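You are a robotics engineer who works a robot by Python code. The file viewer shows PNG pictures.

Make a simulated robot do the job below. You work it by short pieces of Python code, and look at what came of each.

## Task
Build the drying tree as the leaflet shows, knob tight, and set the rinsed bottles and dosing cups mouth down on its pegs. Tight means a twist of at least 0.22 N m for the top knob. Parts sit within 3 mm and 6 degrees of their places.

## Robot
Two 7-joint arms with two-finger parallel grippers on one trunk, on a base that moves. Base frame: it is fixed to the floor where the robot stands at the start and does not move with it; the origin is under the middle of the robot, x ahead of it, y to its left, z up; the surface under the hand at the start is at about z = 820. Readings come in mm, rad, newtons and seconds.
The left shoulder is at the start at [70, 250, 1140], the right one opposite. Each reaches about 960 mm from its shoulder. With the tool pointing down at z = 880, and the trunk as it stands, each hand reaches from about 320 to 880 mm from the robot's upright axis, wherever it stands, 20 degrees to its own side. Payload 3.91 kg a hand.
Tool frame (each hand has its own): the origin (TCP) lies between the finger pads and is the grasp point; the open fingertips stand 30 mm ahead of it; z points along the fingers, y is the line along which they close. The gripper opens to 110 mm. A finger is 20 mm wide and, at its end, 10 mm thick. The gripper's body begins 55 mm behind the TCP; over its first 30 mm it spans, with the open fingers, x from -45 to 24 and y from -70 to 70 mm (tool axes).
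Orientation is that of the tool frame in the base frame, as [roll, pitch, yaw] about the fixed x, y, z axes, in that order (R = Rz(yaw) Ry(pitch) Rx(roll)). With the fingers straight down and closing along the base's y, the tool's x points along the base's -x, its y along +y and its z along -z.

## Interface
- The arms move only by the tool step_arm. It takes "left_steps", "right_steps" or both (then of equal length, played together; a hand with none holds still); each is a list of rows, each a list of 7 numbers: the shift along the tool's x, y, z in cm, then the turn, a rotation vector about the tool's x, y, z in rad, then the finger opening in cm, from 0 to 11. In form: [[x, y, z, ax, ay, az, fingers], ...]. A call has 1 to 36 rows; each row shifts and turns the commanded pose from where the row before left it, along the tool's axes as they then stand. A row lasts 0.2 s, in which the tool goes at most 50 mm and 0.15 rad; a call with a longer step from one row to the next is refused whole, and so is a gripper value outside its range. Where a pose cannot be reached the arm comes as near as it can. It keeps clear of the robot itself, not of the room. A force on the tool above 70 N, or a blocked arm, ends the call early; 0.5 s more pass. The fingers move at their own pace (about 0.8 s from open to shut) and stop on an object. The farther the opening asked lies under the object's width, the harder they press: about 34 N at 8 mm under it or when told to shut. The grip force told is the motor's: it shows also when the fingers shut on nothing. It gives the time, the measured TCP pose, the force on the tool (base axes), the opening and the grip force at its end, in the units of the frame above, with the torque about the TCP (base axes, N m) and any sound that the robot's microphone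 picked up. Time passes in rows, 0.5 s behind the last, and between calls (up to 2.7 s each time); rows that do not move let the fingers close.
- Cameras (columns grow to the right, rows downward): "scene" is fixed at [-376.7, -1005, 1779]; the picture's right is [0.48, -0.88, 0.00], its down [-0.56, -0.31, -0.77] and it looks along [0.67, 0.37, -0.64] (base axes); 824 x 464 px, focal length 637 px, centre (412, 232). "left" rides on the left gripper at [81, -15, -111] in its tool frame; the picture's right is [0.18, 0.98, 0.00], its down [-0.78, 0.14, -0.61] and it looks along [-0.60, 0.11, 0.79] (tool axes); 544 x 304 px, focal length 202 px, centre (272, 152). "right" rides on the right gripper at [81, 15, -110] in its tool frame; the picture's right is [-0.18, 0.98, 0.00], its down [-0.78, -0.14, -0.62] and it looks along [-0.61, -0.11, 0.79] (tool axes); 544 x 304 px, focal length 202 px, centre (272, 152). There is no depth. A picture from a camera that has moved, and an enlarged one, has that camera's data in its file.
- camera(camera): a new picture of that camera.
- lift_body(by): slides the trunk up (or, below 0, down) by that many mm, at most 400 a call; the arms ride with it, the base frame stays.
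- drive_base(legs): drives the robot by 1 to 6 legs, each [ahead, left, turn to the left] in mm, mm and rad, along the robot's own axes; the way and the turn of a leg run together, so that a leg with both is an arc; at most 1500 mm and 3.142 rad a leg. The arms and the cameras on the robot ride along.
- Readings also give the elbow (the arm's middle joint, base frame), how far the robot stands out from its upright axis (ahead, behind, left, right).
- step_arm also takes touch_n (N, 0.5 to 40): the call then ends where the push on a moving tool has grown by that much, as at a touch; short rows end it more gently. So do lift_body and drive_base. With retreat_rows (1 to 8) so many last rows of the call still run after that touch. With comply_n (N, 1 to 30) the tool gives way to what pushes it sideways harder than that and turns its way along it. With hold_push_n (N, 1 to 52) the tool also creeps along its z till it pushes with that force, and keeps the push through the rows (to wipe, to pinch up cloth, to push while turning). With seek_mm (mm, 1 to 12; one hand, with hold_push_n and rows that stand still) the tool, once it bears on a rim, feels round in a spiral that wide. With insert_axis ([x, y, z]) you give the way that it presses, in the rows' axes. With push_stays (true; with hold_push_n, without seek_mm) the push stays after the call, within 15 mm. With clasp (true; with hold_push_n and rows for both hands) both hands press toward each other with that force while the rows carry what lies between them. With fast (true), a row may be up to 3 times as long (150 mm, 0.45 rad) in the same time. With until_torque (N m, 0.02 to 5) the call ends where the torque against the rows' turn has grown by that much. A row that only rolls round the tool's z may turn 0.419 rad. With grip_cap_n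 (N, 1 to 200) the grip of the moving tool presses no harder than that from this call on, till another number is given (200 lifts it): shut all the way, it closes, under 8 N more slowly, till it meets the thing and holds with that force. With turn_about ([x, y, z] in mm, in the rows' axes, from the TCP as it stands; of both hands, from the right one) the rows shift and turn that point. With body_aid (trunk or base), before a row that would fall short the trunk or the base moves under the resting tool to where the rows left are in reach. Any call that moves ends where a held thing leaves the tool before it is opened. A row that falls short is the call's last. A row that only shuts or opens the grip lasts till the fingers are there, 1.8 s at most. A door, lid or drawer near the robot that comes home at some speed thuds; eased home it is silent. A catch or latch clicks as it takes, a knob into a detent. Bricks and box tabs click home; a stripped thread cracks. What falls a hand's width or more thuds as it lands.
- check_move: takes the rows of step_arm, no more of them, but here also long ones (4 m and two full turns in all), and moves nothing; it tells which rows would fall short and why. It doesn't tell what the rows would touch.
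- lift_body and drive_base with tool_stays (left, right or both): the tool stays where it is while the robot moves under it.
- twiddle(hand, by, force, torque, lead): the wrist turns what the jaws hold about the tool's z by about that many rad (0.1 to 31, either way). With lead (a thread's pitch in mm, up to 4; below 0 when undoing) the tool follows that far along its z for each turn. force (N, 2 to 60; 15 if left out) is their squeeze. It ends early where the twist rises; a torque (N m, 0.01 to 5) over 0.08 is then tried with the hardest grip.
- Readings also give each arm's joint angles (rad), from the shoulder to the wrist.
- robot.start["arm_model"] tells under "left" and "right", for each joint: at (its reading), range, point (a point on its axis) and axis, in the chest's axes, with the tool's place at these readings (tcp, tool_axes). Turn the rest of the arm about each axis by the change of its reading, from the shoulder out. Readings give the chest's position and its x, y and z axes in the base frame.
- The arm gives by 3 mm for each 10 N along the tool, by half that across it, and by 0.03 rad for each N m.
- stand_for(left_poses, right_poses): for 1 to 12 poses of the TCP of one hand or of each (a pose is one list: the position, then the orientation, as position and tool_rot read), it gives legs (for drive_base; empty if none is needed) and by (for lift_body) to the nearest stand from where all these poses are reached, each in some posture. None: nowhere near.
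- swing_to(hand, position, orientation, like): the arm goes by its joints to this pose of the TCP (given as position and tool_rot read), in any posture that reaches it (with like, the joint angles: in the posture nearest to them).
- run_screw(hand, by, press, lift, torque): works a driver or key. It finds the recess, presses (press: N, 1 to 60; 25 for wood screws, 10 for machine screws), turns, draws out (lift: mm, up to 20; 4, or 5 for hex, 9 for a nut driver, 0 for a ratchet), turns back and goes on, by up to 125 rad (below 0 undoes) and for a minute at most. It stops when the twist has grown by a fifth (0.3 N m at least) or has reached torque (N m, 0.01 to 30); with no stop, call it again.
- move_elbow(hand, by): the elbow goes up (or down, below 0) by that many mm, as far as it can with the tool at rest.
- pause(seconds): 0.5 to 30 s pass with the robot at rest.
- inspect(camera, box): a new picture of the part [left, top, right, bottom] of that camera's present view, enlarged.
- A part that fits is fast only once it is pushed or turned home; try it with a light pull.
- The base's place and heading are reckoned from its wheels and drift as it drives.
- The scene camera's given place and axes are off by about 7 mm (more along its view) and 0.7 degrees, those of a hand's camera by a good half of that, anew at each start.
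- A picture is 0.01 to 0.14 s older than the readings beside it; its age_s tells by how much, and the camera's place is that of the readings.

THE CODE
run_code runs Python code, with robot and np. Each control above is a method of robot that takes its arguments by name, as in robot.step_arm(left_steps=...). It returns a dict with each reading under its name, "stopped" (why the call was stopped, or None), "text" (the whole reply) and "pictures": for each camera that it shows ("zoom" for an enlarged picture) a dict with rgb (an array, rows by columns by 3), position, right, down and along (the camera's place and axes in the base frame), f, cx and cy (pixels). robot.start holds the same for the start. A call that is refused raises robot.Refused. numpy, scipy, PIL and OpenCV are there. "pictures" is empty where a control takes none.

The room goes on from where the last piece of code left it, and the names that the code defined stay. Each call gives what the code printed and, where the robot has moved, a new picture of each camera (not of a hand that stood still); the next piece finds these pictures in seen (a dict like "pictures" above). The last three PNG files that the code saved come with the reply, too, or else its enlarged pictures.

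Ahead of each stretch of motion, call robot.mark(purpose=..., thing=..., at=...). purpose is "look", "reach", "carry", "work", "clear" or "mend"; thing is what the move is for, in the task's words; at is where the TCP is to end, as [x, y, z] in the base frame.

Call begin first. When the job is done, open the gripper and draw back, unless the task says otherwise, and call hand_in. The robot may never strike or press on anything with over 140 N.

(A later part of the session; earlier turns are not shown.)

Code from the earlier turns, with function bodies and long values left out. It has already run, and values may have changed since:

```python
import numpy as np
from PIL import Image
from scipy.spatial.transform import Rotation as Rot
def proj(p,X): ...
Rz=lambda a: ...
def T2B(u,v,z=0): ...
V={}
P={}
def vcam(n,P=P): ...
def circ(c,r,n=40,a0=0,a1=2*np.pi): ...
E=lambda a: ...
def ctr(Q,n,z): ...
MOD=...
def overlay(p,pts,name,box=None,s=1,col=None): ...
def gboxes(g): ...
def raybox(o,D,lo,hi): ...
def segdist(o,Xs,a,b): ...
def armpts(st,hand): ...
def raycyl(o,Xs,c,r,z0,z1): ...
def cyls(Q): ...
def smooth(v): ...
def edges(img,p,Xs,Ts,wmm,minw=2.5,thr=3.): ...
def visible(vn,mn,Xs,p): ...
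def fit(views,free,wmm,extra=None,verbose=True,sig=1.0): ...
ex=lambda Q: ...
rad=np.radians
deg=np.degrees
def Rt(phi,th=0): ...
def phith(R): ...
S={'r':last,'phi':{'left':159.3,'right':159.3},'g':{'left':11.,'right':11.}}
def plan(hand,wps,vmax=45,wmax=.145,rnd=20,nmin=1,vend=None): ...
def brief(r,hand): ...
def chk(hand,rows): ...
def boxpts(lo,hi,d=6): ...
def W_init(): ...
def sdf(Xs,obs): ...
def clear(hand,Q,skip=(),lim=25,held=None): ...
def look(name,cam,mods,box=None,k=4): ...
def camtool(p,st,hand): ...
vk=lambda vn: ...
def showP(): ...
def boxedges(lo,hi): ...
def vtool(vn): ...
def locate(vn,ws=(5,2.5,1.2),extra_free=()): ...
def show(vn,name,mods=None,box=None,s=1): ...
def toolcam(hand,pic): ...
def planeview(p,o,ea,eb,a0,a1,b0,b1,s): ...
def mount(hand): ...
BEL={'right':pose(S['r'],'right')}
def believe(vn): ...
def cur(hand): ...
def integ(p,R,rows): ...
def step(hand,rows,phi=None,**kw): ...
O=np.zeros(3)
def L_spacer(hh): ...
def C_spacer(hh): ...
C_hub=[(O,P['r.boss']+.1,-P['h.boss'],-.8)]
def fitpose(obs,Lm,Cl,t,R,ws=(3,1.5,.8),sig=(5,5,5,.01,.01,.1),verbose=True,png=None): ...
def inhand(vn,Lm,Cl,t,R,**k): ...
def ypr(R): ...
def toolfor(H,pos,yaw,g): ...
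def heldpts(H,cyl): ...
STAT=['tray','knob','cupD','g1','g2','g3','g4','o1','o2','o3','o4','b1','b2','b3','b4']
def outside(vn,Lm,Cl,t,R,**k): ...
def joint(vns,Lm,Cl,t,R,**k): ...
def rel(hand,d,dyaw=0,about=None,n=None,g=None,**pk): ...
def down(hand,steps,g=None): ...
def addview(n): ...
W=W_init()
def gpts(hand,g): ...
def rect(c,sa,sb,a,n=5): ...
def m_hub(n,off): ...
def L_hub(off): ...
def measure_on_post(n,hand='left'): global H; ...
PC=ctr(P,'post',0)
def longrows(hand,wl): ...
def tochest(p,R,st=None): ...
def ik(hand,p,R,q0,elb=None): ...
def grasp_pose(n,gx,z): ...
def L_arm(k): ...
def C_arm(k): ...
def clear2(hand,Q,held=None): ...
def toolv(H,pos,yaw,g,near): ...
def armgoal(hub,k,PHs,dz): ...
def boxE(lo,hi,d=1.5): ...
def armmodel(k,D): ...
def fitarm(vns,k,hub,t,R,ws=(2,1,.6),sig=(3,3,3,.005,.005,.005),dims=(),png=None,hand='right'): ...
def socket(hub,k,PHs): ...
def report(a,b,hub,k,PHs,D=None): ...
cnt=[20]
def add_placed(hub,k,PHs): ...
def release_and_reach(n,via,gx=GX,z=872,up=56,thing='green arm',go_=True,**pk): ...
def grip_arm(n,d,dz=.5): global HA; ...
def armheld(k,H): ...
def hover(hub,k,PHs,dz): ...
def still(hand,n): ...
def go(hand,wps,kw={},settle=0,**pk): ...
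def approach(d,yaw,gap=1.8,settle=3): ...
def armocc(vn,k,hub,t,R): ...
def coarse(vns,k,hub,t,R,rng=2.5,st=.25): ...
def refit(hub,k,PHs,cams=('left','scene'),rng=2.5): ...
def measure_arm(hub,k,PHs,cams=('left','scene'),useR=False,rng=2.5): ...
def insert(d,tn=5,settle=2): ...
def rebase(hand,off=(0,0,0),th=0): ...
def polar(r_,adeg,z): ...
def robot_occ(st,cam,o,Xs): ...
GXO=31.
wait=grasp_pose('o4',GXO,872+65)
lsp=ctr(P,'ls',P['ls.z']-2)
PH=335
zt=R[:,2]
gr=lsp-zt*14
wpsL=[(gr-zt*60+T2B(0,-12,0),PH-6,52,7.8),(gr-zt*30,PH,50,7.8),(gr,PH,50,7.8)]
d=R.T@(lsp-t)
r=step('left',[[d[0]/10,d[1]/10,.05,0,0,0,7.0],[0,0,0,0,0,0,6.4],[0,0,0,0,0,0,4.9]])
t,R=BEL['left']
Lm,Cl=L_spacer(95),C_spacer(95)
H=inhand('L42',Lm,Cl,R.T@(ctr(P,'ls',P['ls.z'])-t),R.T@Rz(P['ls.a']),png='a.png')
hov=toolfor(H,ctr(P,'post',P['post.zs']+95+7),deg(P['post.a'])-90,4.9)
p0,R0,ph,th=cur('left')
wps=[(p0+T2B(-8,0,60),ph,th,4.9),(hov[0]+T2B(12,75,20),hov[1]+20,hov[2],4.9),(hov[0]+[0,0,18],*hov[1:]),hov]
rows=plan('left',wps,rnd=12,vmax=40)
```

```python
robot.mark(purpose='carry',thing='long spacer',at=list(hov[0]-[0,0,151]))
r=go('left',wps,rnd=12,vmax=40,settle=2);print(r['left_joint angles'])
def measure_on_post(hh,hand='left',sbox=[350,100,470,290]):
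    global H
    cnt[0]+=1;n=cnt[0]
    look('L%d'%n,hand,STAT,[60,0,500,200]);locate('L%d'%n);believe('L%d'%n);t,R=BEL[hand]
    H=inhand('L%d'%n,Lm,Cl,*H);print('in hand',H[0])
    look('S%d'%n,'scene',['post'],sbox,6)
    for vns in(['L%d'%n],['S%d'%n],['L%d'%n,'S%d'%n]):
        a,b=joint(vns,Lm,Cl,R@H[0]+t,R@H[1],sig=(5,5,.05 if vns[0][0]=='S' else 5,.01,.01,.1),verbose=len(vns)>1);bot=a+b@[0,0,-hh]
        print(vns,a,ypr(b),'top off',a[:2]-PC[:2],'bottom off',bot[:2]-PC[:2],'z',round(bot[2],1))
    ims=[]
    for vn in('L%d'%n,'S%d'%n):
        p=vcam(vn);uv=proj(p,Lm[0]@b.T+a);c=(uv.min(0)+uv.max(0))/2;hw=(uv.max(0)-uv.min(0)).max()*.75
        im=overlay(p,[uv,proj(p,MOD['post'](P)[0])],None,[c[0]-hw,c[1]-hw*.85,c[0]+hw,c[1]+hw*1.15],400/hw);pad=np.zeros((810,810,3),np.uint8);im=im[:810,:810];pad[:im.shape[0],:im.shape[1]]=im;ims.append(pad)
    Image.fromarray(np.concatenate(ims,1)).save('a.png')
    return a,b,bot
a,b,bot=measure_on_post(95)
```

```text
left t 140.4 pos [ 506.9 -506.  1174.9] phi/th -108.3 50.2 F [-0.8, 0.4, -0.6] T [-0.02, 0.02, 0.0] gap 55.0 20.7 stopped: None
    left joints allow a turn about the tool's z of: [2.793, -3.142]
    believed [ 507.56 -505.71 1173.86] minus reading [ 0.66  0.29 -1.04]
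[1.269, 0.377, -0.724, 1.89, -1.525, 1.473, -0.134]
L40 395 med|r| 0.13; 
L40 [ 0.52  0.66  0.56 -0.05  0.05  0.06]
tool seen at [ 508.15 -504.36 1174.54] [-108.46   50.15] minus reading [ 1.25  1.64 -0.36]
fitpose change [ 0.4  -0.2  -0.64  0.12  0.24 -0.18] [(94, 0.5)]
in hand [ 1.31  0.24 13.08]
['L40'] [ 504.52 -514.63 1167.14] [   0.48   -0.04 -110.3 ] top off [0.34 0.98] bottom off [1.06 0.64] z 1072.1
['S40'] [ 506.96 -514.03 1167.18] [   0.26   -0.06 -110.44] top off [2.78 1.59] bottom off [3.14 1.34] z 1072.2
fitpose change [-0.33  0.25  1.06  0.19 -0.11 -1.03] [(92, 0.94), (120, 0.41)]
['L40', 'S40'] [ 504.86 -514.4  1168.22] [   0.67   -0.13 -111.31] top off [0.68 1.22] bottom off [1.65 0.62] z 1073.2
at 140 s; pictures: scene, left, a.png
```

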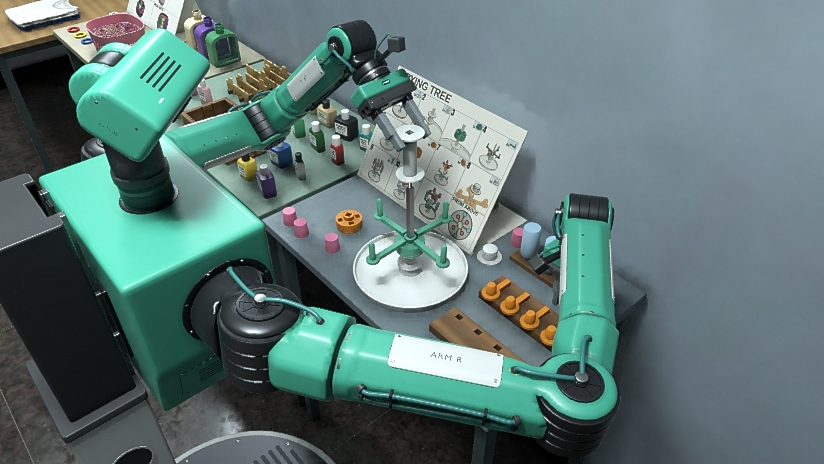

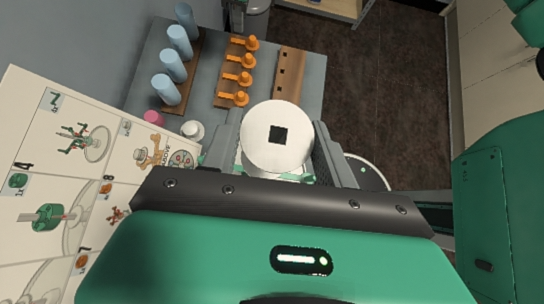

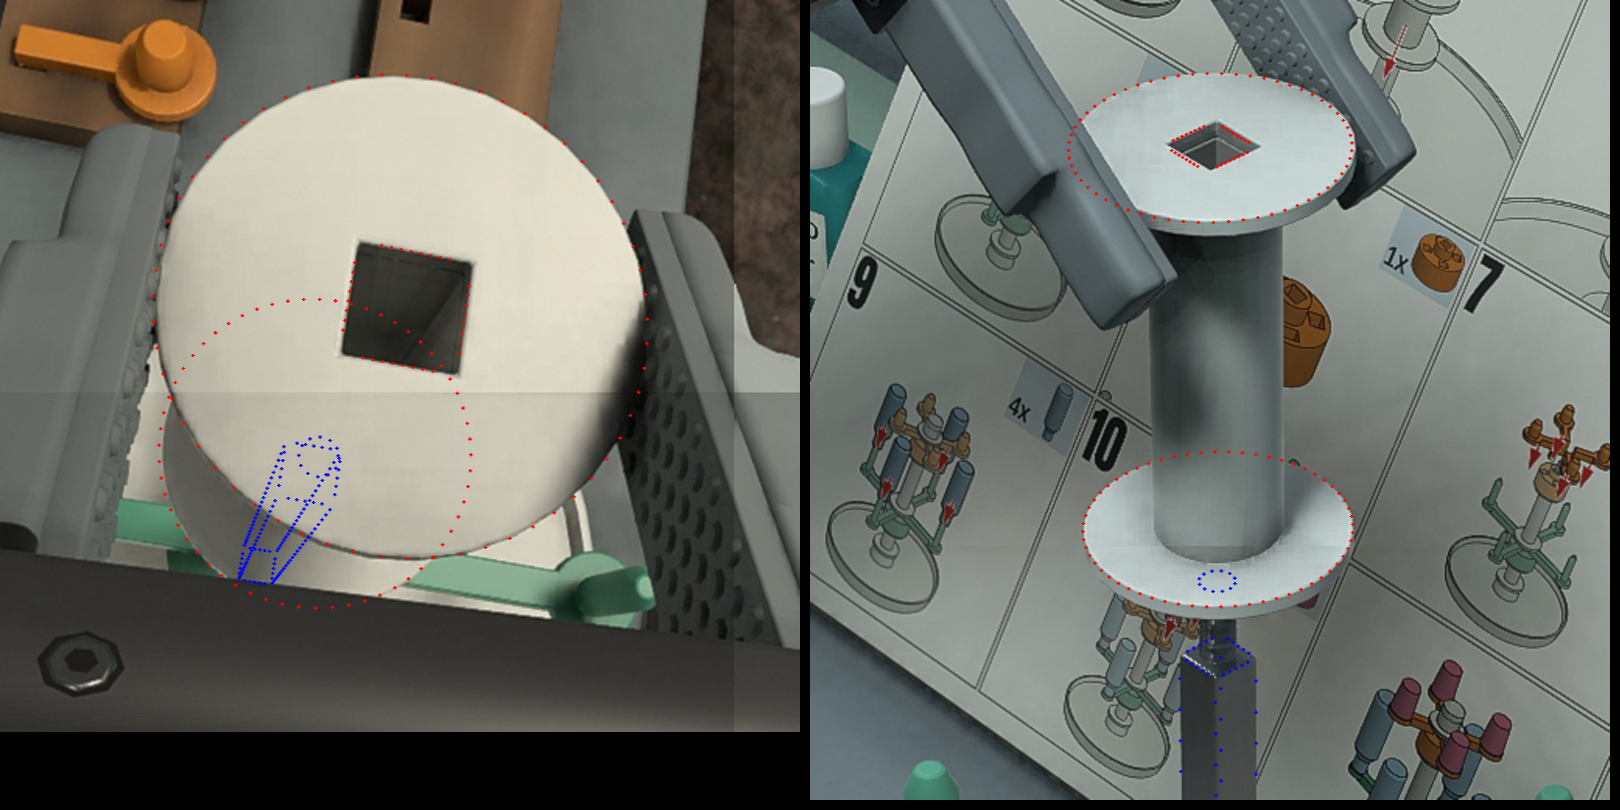

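```python
r=step('left',rel('left',[-1.2,-.6,-2],0,n=1)+down('left',[3,5,5,5,3,1.5])+still('left',2),touch_n=3)
a,b,bot=measure_on_post(95)
```

```text
left t 142.4 pos [ 506.5 -506.2 1150. ] phi/th -108.3 50.2 F [-0.1, 0.1, -0.2] T [-0.01, 0.0, 0.02] gap 55.0 20.3 stopped: None
    left joints allow a turn about the tool's z of: [2.793, -3.142]
    believed [ 506.95 -504.96 1150.04] minus reading [0.45 1.24 0.04]
L41 388 med|r| 0.12; 
L41 [-0.67  0.79 -0.56  0.02  0.05 -0.07]
tool seen at [ 507.76 -505.39 1148.94] [-108.42   50.14] minus reading [ 1.26  0.81 -1.06]
fitpose change [-0.    0.    0.02  0.01  0.09 -0.02] [(94, 0.51)]
in hand [ 1.33  0.24 13.07]
['L41'] [ 504.15 -515.66 1141.59] [   0.48    0.09 -110.28] top off [-0.03 -0.05] bottom off [ 0.77 -0.18] z 1046.6
['S41'] [ 506.3  -515.11 1141.61] [   0.28   -0.07 -110.41] top off [2.12 0.51] bottom off [2.52 0.24] z 1046.6
fitpose change [-0.32  0.24  0.98  0.13 -0.19 -1.32] [(92, 0.88), (120, 0.37)]
['L41', 'S41'] [ 504.47 -515.44 1142.57] [   0.63   -0.11 -111.59] top off [0.29 0.17] bottom off [ 1.21 -0.38] z 1047.6
at 142 s; pictures: scene, left, a.png
```

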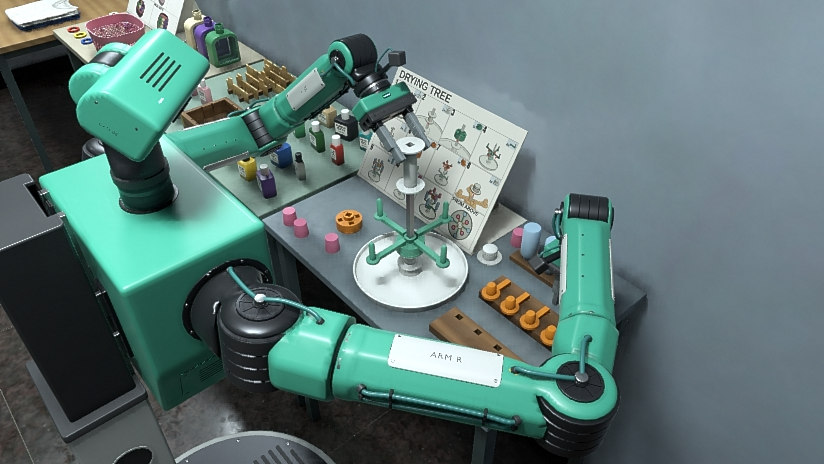

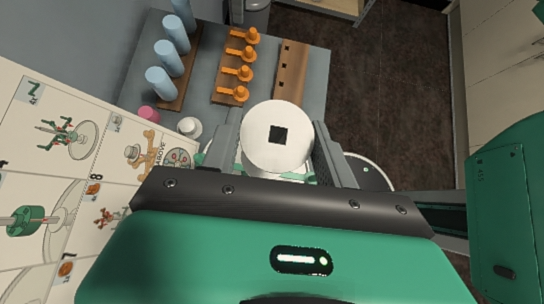

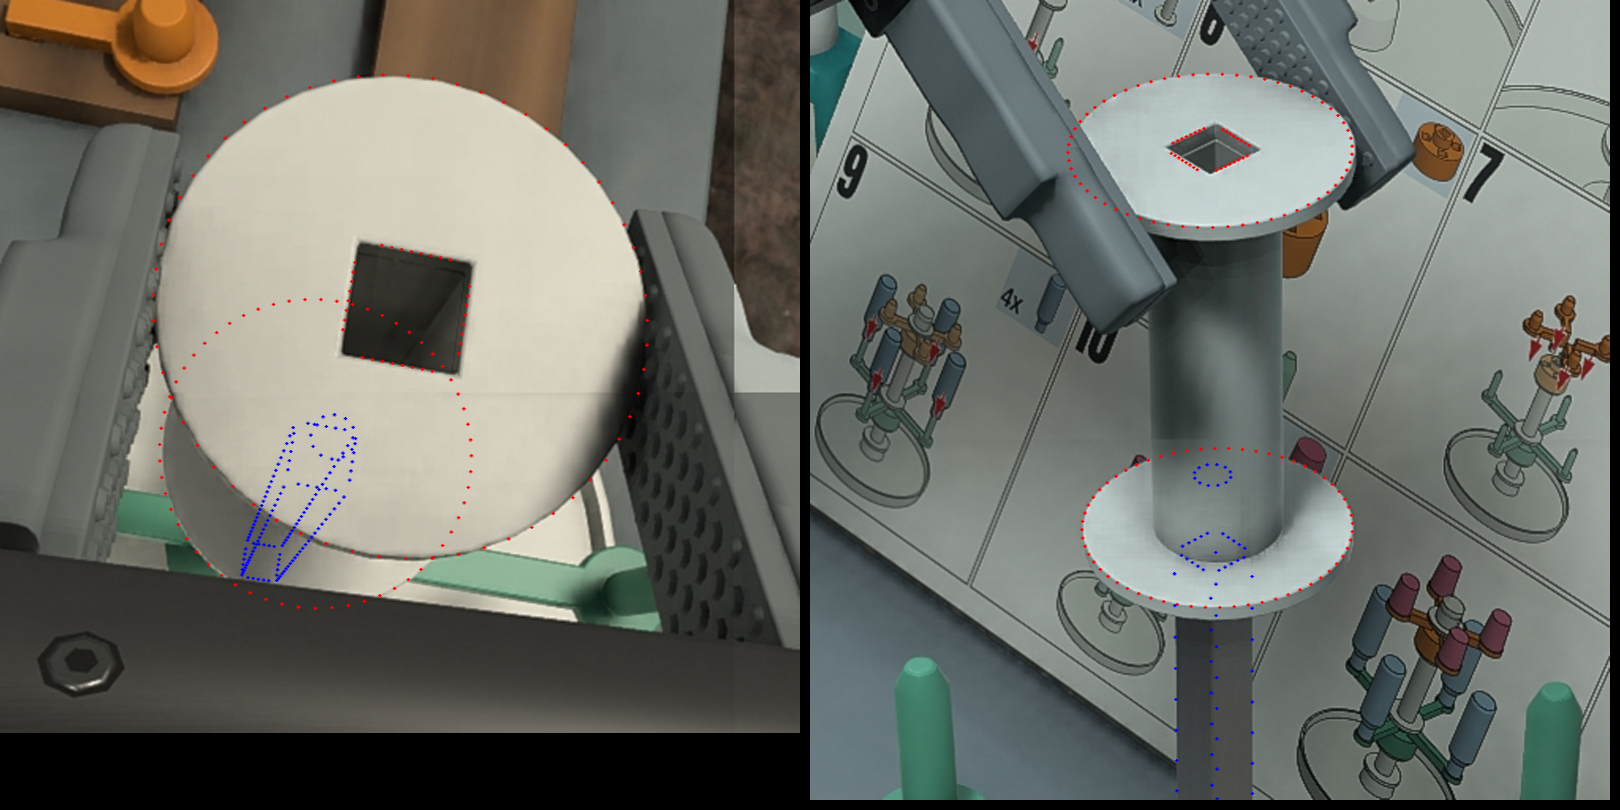

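```python
def relrot(hand,d,rv,about):
    p,R,ph,th=cur(hand);Q=Rot.from_rotvec(rv).as_matrix();p2=about+Q@(p-about)+d
    return [[float(x) for x in(*(R.T@(p2-p)/10),*(R.T@np.asarray(rv)),S['g'][hand])]]
rows=relrot('left',np.array([-.15,0,0]),-b[:,0]*rad(.4),a)+still('left',1)+down('left',[.8,.8,.8,1,1,2,3,5]+[10]*10+[5,3,2,1.2,1,1,1,1,1])
r=step('left',rows,touch_n=5)
a,b,bot=measure_on_post(95)
```

```text
left t 150.7 pos [ 504.2 -505.3 1021.9] phi/th -108.6 49.7 F [0.8, -1.9, 0.4] T [-0.08, -0.04, -0.01] gap 55.0 20.1 stopped: stopped in row 29 (left hand): the force on the tool changed by as much as was asked; the commanded pose now lies on the row's line, as far along as the tool got
    left joints allow a turn about the tool's z of: [2.618, -3.316]
    stopped in row 29 (left hand): the force on the tool changed by as much as was asked; the commanded pose now lies on the row's line, as far along as the tool got
    believed [ 505.46 -504.49 1020.84] minus reading [ 1.26  0.81 -1.06]
L42 243 med|r| 0.18; 
L42 [-0.9   0.54 -0.16  0.01 -0.01 -0.06]
tool seen at [ 507.27 -504.8  1022.14] [-108.51   49.76] minus reading [3.07 0.5  0.24]
fitpose change [-0.38  0.04  0.14  0.02 -0.46  0.22] [(84, 0.54)]
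in hand [ 1.2   0.19 12.69]
['L42'] [ 503.53 -514.88 1014.63] [   0.24    0.12 -110.39] top off [-0.65  0.73] bottom off [-0.22  0.78] z 919.6
['S42'] [ 504.66 -514.35 1014.86] [  -0.01    0.06 -110.14] top off [0.48 1.26] bottom off [0.51 1.36] z 919.9
fitpose change [ 0.03  0.03  0.64 -0.01  0.12  3.84] [(56, 0.78), (87, 0.11)]
['L42', 'S42'] [ 503.79 -514.7  1015.5 ] [   0.13    0.09 -106.3 ] top off [-0.39  0.91] bottom off [-0.14  1.  ] z 920.5
at 151 s; pictures: scene, left, a.png
```

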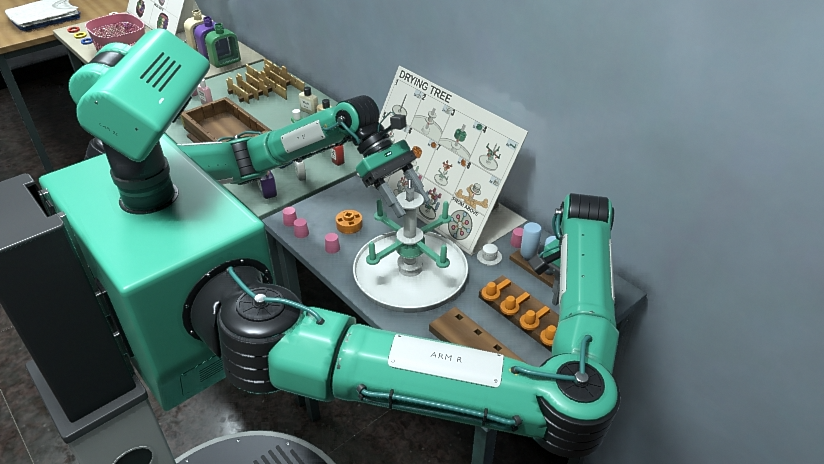

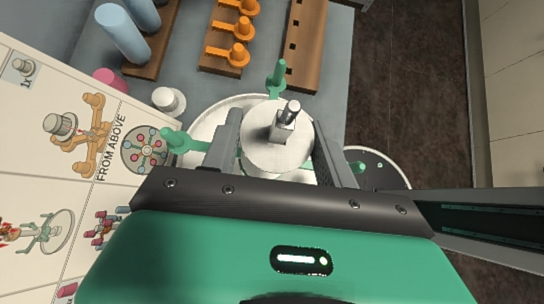

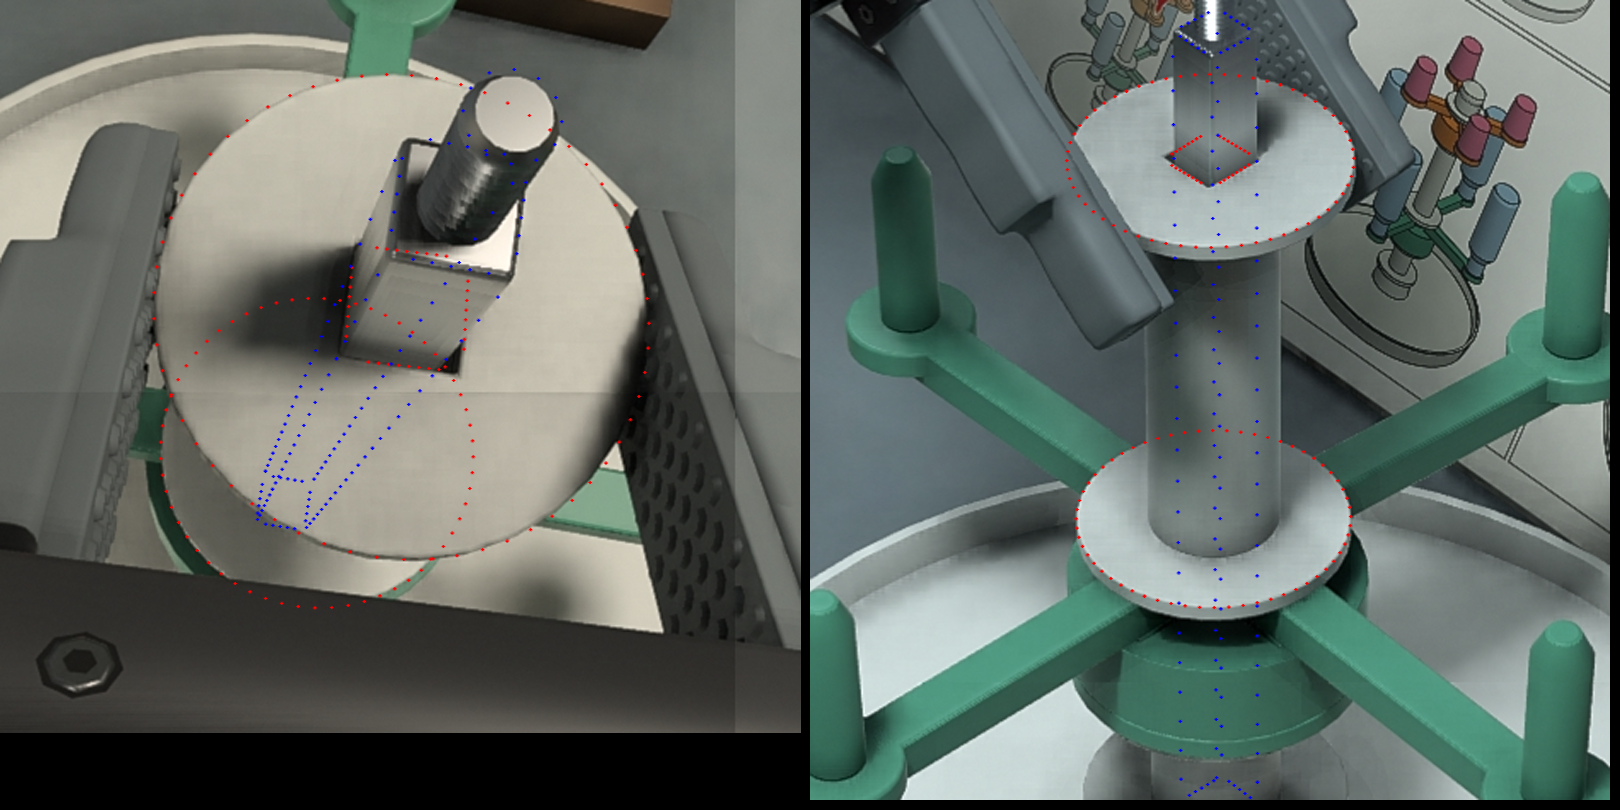

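```python
W['ls_']=[(PC,28,1011,1016),(PC,13,920,1016),(PC,28,920,925)]
p0,R0,ph,th=cur('left')
PH=272;gp=ctr(P,'oh',840.5);R=Rt(PH,47);zt=R[:,2];gr=gp-zt*17
wps=[(p0-R0[:,2]*50,ph,th,8.0),(T2B(635,-125,1015),ph+10,48,8),(gr-zt*45+[0,0,25],PH,47,8),(gr-zt*22,PH,47,8),(gr,PH,47,8)]
S['g']['left']=7.4;rows=plan('left',wps,rnd=10,vmax=38);print(len(rows),chk('left',rows));clear('left',plan.Q,lim=30)
```

```text
12 every row is in reach
clearance {('fing', 'post'): (28.0, 0.0), ('fing', 'ls_'): (8.5, 0.0), ('fing', 'oh'): (9.0, 11.9), ('fing', 'cupA'): (19.2, 11.9), ('fing', 'table'): (8.9, 11.9), ('body', 'cupB'): (23.6, 11.9), ('fing', 'cupB'): (29.8, 11.9)}
at 151 s; pictures: scene
```

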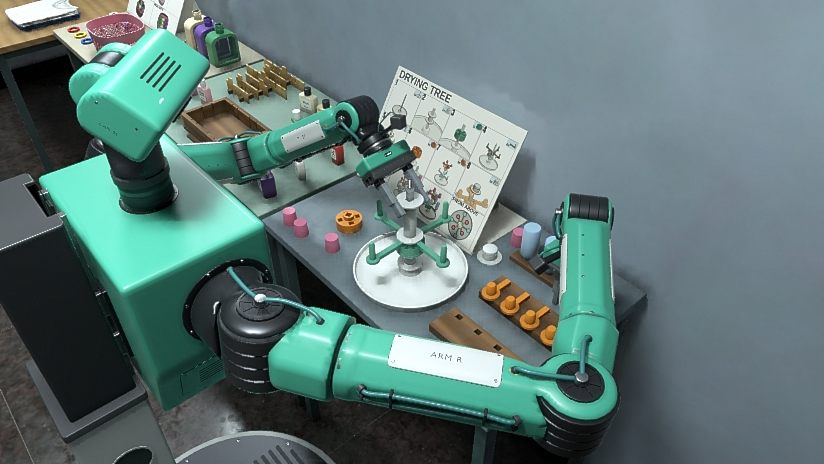

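```python
robot.mark(purpose='clear',thing='long spacer',at=list(p0-R0[:,2]*50))
step('left',[[0,0,0,0,0,0,7.4]])
robot.mark(purpose='reach',thing='orange hub',at=list(gr))
r=go('left',wps,rnd=10,vmax=38,settle=1);print(r['left_joint angles'],r['left_elbow'])
cnt[0]=50
look('L50','left',['oh','cupA','tray'],[60,0,500,200]);locate('L50');believe('L50');t,R=BEL['left'];d=R.T@(gp-t);print('grip point in tool',d);show('L50','a.png');
```

```text
left t 151.3 pos [ 503.8 -504.9 1022. ] phi/th -108.5 49.7 F [0.0, -0.1, 0.3] T [0.0, 0.0, 0.01] gap 73.6 0.0 stopped: None
    left joints allow a turn about the tool's z of: [2.618, -3.316]
    believed [ 507.27 -504.8  1022.14] minus reading [3.47 0.1  0.14]
left t 155.1 pos [ 576.  -297.9  851.8] phi/th -88.4 47.3 F [0.3, -0.4, -0.7] T [-0.02, -0.03, 0.02] gap 79.8 0.2 stopped: None
    left joints allow a turn about the tool's z of: [2.443, -4.014]
    believed [ 577.12 -298.3   852.09] minus reading [ 1.12 -0.4   0.29]
[0.443, 0.976, -0.642, 2.073, -1.737, 0.969, -0.492] [399.2, 170.2, 936.0]
L50 212 med|r| 0.17; 
L50 [-0.73 -0.44 -1.82  0.01  0.07 -0.06]
tool seen at [ 577.76 -298.57  853.22] [-88.43  47.36] minus reading [ 1.76 -0.67  1.42]
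grip point in tool [-1.13  0.5  17.55]
at 155 s; pictures: scene, left, a.png
```

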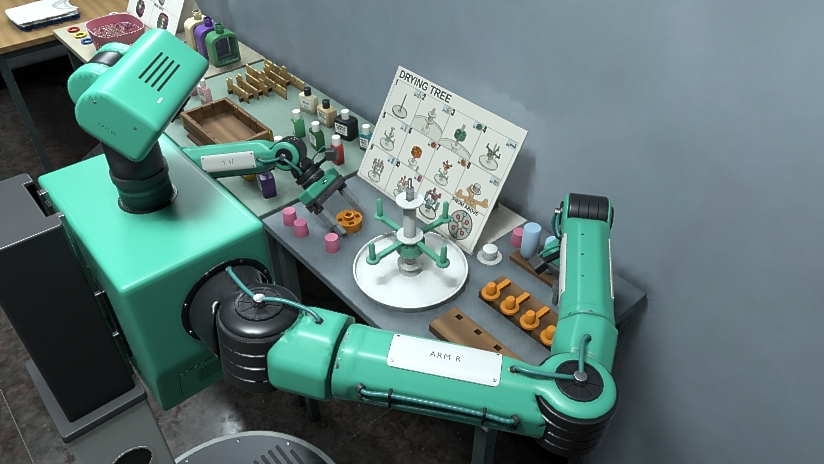

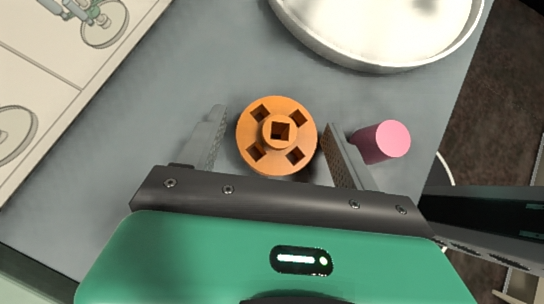

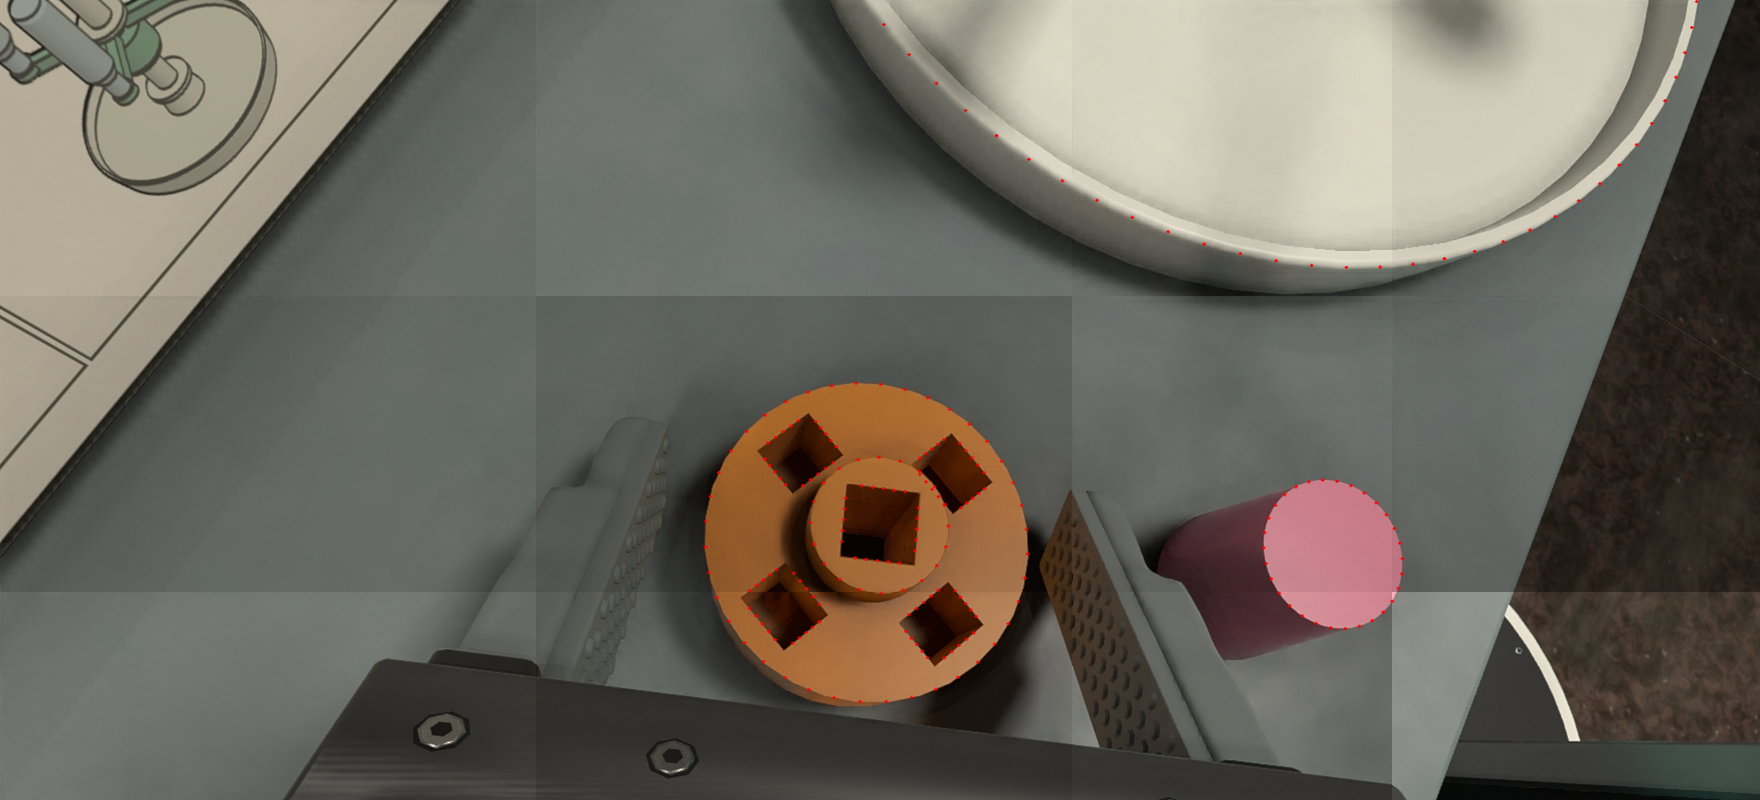

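```python
r=step('left',[[d[0]/10,d[1]/10,0,0,0,0,7.0],[0,0,0,0,0,0,5.4]])
look('L51','left',['cupA','tray'],[60,0,500,200]);locate('L51');believe('L51');t,R=BEL['left']
Lm,Cl=L_hub(np.pi/4),C_hub
H=inhand('L51',Lm,Cl,R.T@(ctr(P,'oh',P['oh.z'])-t),R.T@Rz(P['oh.a']),png='a.png');print(H[0],'world',R@H[0]+t,ypr(R@H[1]))
W.pop('oh');MOD.pop('oh')
for v in V.values(): v['mods']=[m for m in v['mods'] if m in MOD]
toolfor.near=250
hov=toolfor(H,ctr(P,'post',P['post.zs']+34.5+6),deg(P['post.a']),5.4);print(hov)
p0,R0,ph,th=cur('left')
wps=[(p0+T2B(0,0,75),ph,th,5.4),(hov[0]+T2B(0,135,-20),hov[1]+12,hov[2],5.4),(hov[0]+T2B(0,50,24),hov[1]+3,hov[2],5.4),(hov[0]+[0,0,20],*hov[1:]),hov]
rows=plan('left',wps,rnd=14,vmax=40);print(len(rows),chk('left',rows))
clear('left',plan.Q,held=heldpts(H,[(O,31,-34.5,-10)]),lim=30)
```

```text
left t 155.9 pos [ 575.3 -299.   851.1] phi/th -87.8 47.3 F [-0.8, -0.9, 3.2] T [0.03, 0.05, -0.01] gap 61.2 26.6 stopped: None
    left joints allow a turn about the tool's z of: [2.443, -4.014]
    believed [ 577.24 -297.81  852.39] minus reading [1.94 1.19 1.29]
L51 61 med|r| 0.12; 
L51 [-1.58  0.72 -1.52  0.02 -0.03  0.  ]
tool seen at [ 576.53 -298.09  852.42] [-87.89  47.32] minus reading [1.23 0.91 1.32]
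fitpose change [-0.77  0.14  0.31 -0.   -0.08  0.13] [(204, 0.15)]
[ 7.61  0.21 10.03] world [ 576.78 -310.62  851.22] [-0.   -0.08  3.28]
(array([ 508.96, -504.02, 1106.78]), np.float64(248.5187034449823), np.float64(47.31723470145578), 5.4)
13 every row is in reach
clearance {('fing', 'table'): (8.4, 0.0), ('body', 'cupB'): (22.8, 0.0), ('held', 'table'): (0.2, 0.0), ('held', 'post'): (26.5, 10.5), ('fing', 'post'): (27.3, 12.9)}
at 156 s; pictures: scene, left, a.png
```

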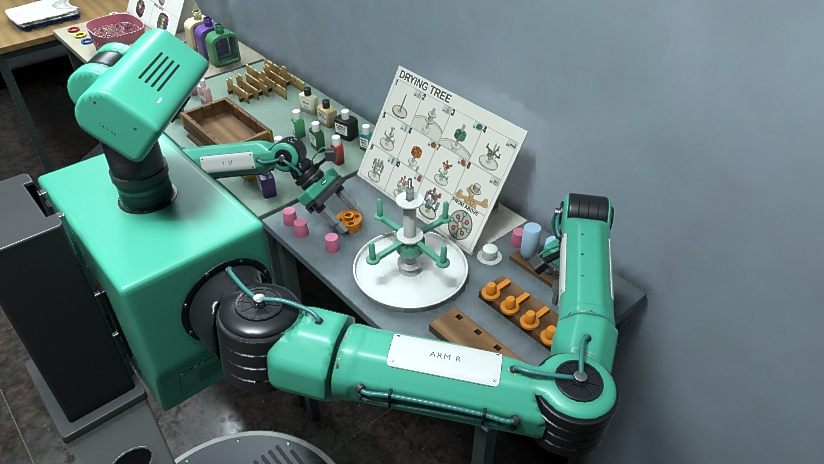

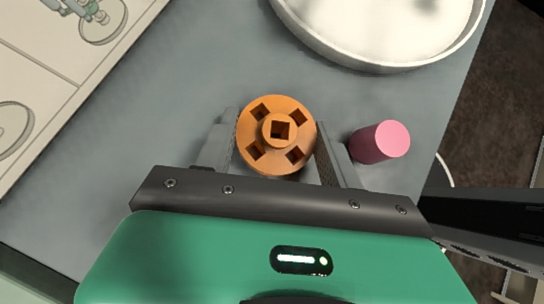

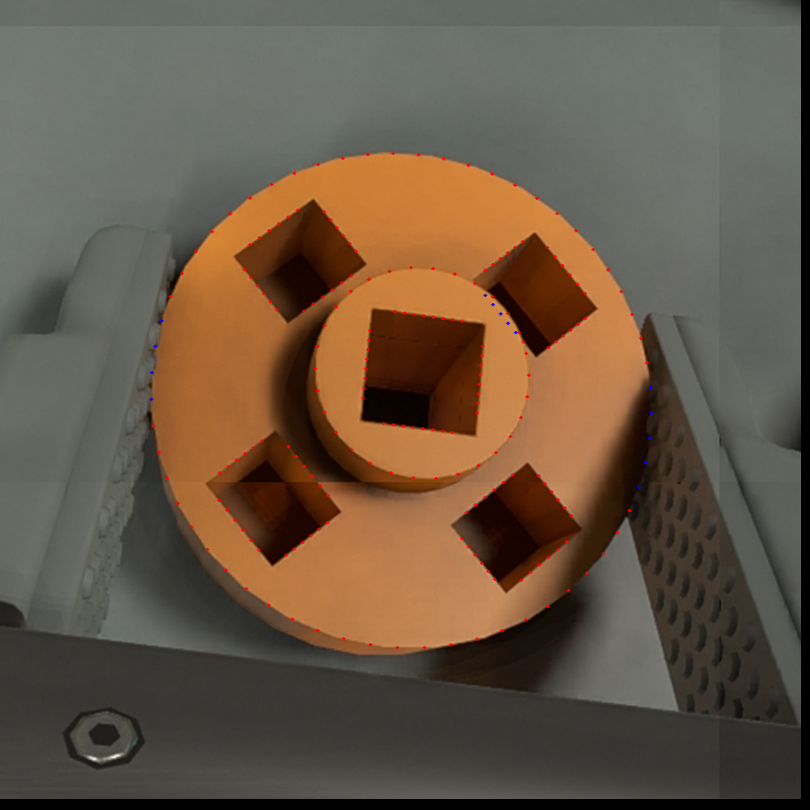

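```python
robot.mark(purpose='carry',thing='orange hub',at=list(hov[0]-[0,0,55]))
r=go('left',wps,rnd=14,vmax=40,settle=2);print(r['left_joint angles'],r['left_elbow'])
cnt[0]=52
a,b,bot=measure_on_post(34.5)
```

```text
left t 159.6 pos [ 505.  -505.3 1101.4] phi/th -111.5 46.8 F [0.2, 0.8, -0.9] T [-0.04, 0.0, -0.03] gap 61.2 26.7 stopped: None
    left joints allow a turn about the tool's z of: [2.618, -3.142]
    believed [ 508.96 -504.02 1106.78] minus reading [3.96 1.28 5.38]
[1.169, 0.408, -0.796, 1.918, -1.56, 1.45, -0.232] [555.5, -81.0, 1008.0]
L53 338 med|r| 0.14; 
L53 [ 0.45  0.81  0.38 -0.02  0.05  0.  ]
tool seen at [ 506.35 -505.52 1102.26] [-111.47   46.86] minus reading [ 1.35 -0.22  0.86]
fitpose change [-0.03 -0.05 -0.05 -0.04 -0.05  0.02] [(204, 0.16)]
in hand [ 7.6   0.23 10.1 ]
['L53'] [ 501.53 -517.12 1100.9 ] [  0.4   -0.46 -20.28] top off [-2.65 -1.51] bottom off [-2.3  -1.38] z 1066.4
['S53'] [ 503.13 -516.92 1100.92] [  0.54  -0.31 -20.27] top off [-1.05 -1.31] bottom off [-0.76 -1.07] z 1066.4
fitpose change [0.17 0.13 0.76 0.29 0.01 0.02] [(201, 0.45), (169, 0.82)]
['L53', 'S53'] [ 501.73 -517.07 1101.66] [  0.69  -0.43 -20.26] top off [-2.45 -1.45] bottom off [-2.06 -1.15] z 1067.2
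at 160 s; pictures: scene, left, a.png
```

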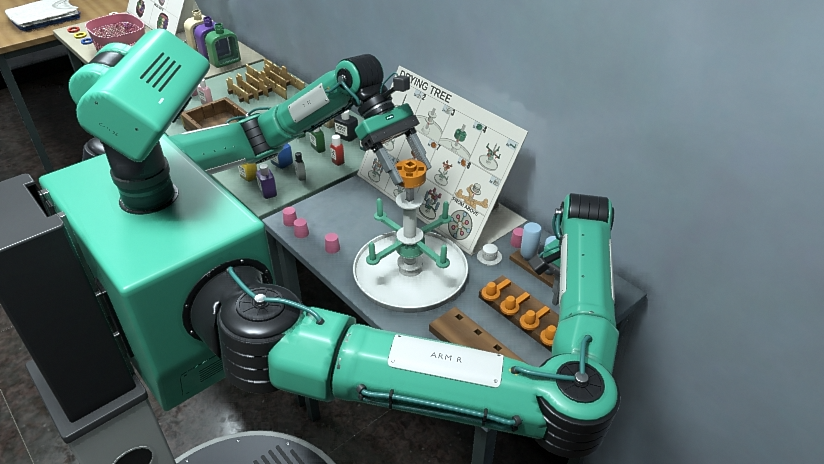

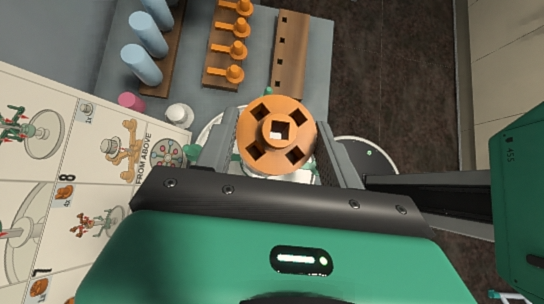

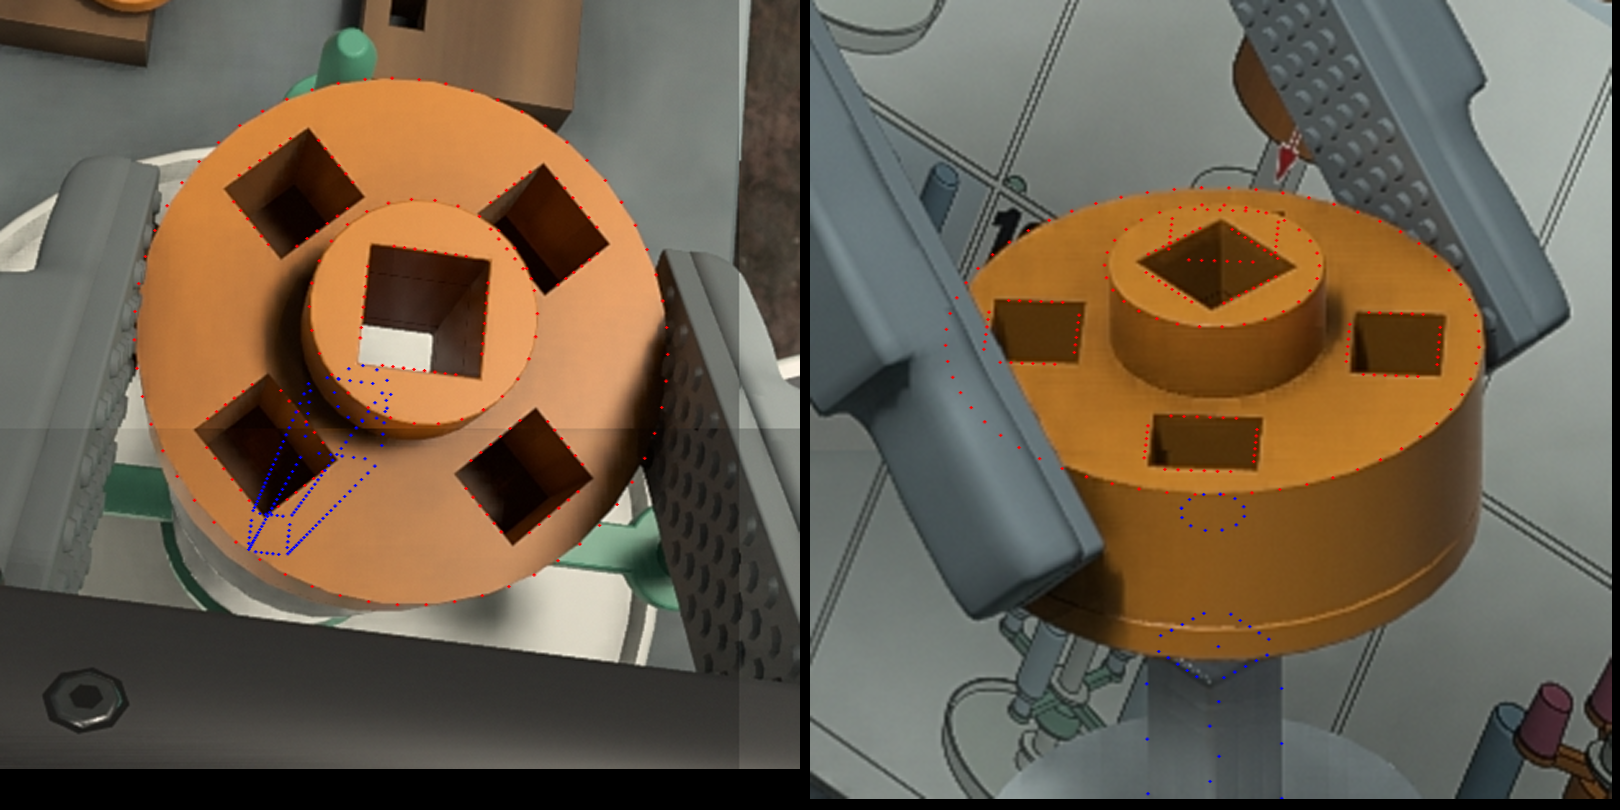

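```python
rv=-(b[:,0]*rad(.5)+b[:,1]*rad(-.4))
rows=relrot('left',np.array([2.05,1.1,0]),rv,bot)+still('left',1)+down('left',[1.5,3,5,4,3,1.5])+still('left',2)
r=step('left',rows,touch_n=3)
a,b,bot=measure_on_post(34.5)
```

```text
left t 161.8 pos [ 507.5 -504.  1084.7] phi/th -111.7 47.7 F [-0.3, 1.0, -1.3] T [0.0, -0.01, 0.01] gap 61.2 27.4 stopped: None
    left joints allow a turn about the tool's z of: [2.618, -3.142]
    believed [ 508.56 -504.32 1084.15] minus reading [ 1.06 -0.32 -0.55]
L54 315 med|r| 0.14; 
L54 [-1.02  1.75  0.33  0.06 -0.04  0.03]
tool seen at [ 509.38 -503.13 1085.1 ] [-111.81   47.71] minus reading [1.88 0.87 0.4 ]
fitpose change [-0.01  0.01 -0.02 -0.07 -0.    0.  ] [(204, 0.19)]
in hand [ 7.58  0.24 10.11]
['L54'] [ 504.48 -514.71 1083.91] [ -0.52  -0.13 -20.61] top off [0.3  0.91] bottom off [0.27 0.58] z 1049.4
['S54'] [ 506.   -514.38 1083.9 ] [ -0.36  -0.01 -20.6 ] top off [1.82 1.23] bottom off [1.75 1.03] z 1049.4
fitpose change [0.17 0.13 0.76 0.27 0.01 0.03] [(201, 0.44), (167, 0.55)]
['L54', 'S54'] [ 504.69 -514.64 1084.67] [ -0.24  -0.11 -20.59] top off [0.51 0.97] bottom off [0.53 0.81] z 1050.2
at 162 s; pictures: scene, left, a.png
```

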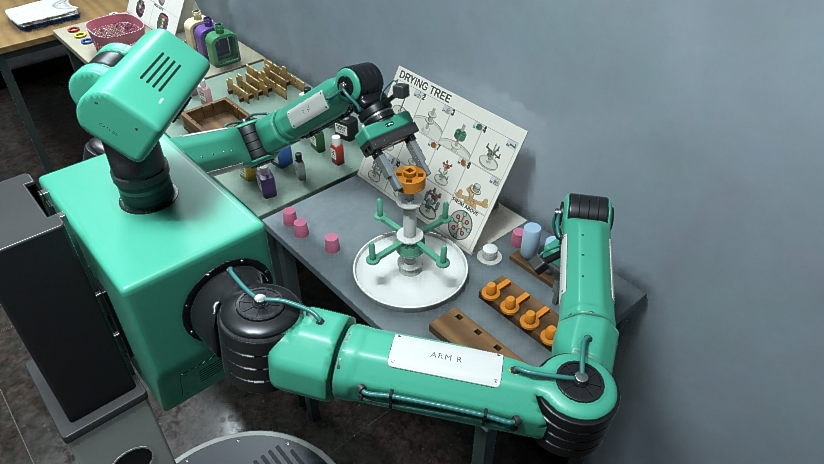

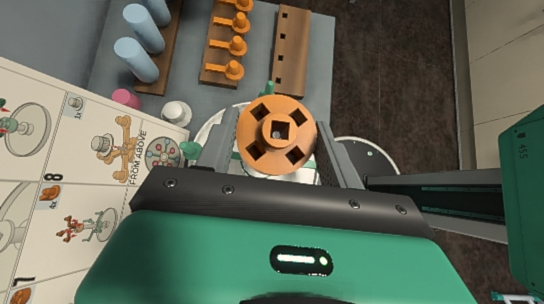

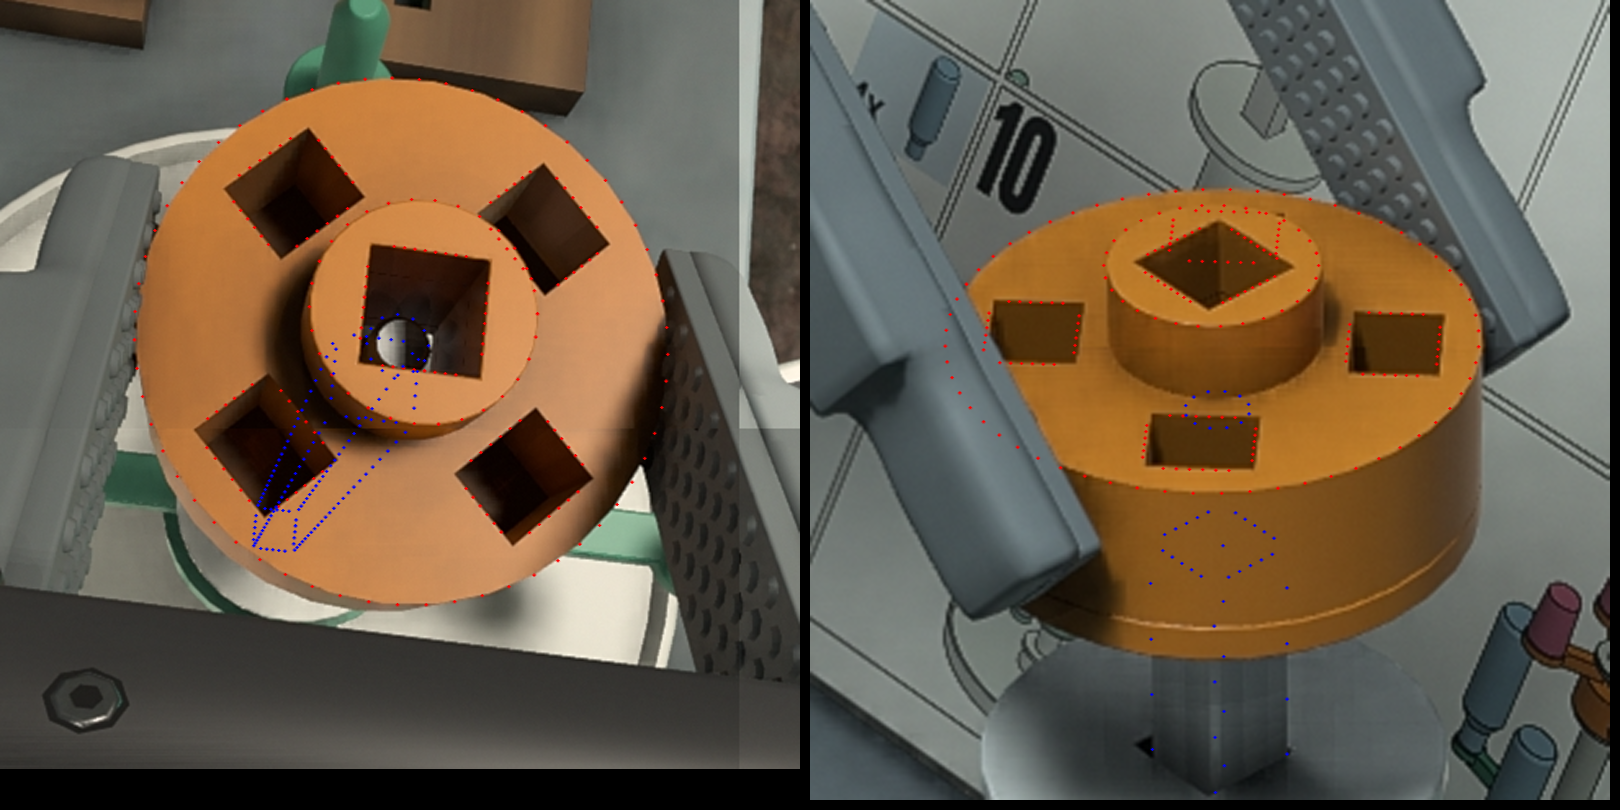

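```python
rows=rel('left',[-.7,-.7,-.5],.3,about=a,n=1)+still('left',1)+down('left',[1.2,1,.8,.8,.8,1,1.5,3,5,5,5,4,2.5,1.2,1,1,1,1,1])
r=step('left',rows,touch_n=5)
a,b,bot=measure_on_post(34.5)
```

```text
left t 166.5 pos [ 507.8 -504.8 1049.6] phi/th -111.3 47.6 F [1.9, -0.8, 0.1] T [0.04, -0.01, -0.02] gap 61.2 26.6 stopped: stopped in row 21 (left hand): the force on the tool changed by as much as was asked; the commanded pose now lies on the row's line, as far along as the tool got
    left joints allow a turn about the tool's z of: [2.618, -3.316]
    stopped in row 21 (left hand): the force on the tool changed by as much as was asked; the commanded pose now lies on the row's line, as far along as the tool got
    believed [ 509.68 -503.93 1050.  ] minus reading [1.88 0.87 0.4 ]
L55 270 med|r| 0.17; 
L55 [-0.73  0.31 -0.19 -0.05  0.13  0.01]
tool seen at [ 508.59 -503.99 1050.38] [-111.33   47.62] minus reading [0.79 0.81 0.78]
fitpose change [ 0.03 -0.03  0.04  0.21  0.1  -0.02] [(200, 0.17)]
in hand [ 7.63  0.21 10.11]
['L55'] [ 503.81 -515.67 1049.22] [ -0.16   0.08 -20.16] top off [-0.37 -0.05] bottom off [-0.45 -0.13] z 1014.7
['S55'] [ 505.32 -515.1  1049.2 ] [ -0.23   0.1  -20.14] top off [1.14 0.52] bottom off [1.04 0.41] z 1014.7
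fitpose change [ 0.18  0.16  0.87  0.24 -0.    0.04] [(193, 0.58), (149, 0.46)]
['L55', 'S55'] [ 504.04 -515.57 1050.08] [  0.03   0.06 -20.12] top off [-0.14  0.05] bottom off [-0.17  0.08] z 1015.6
at 166 s; pictures: scene, left, a.png
```

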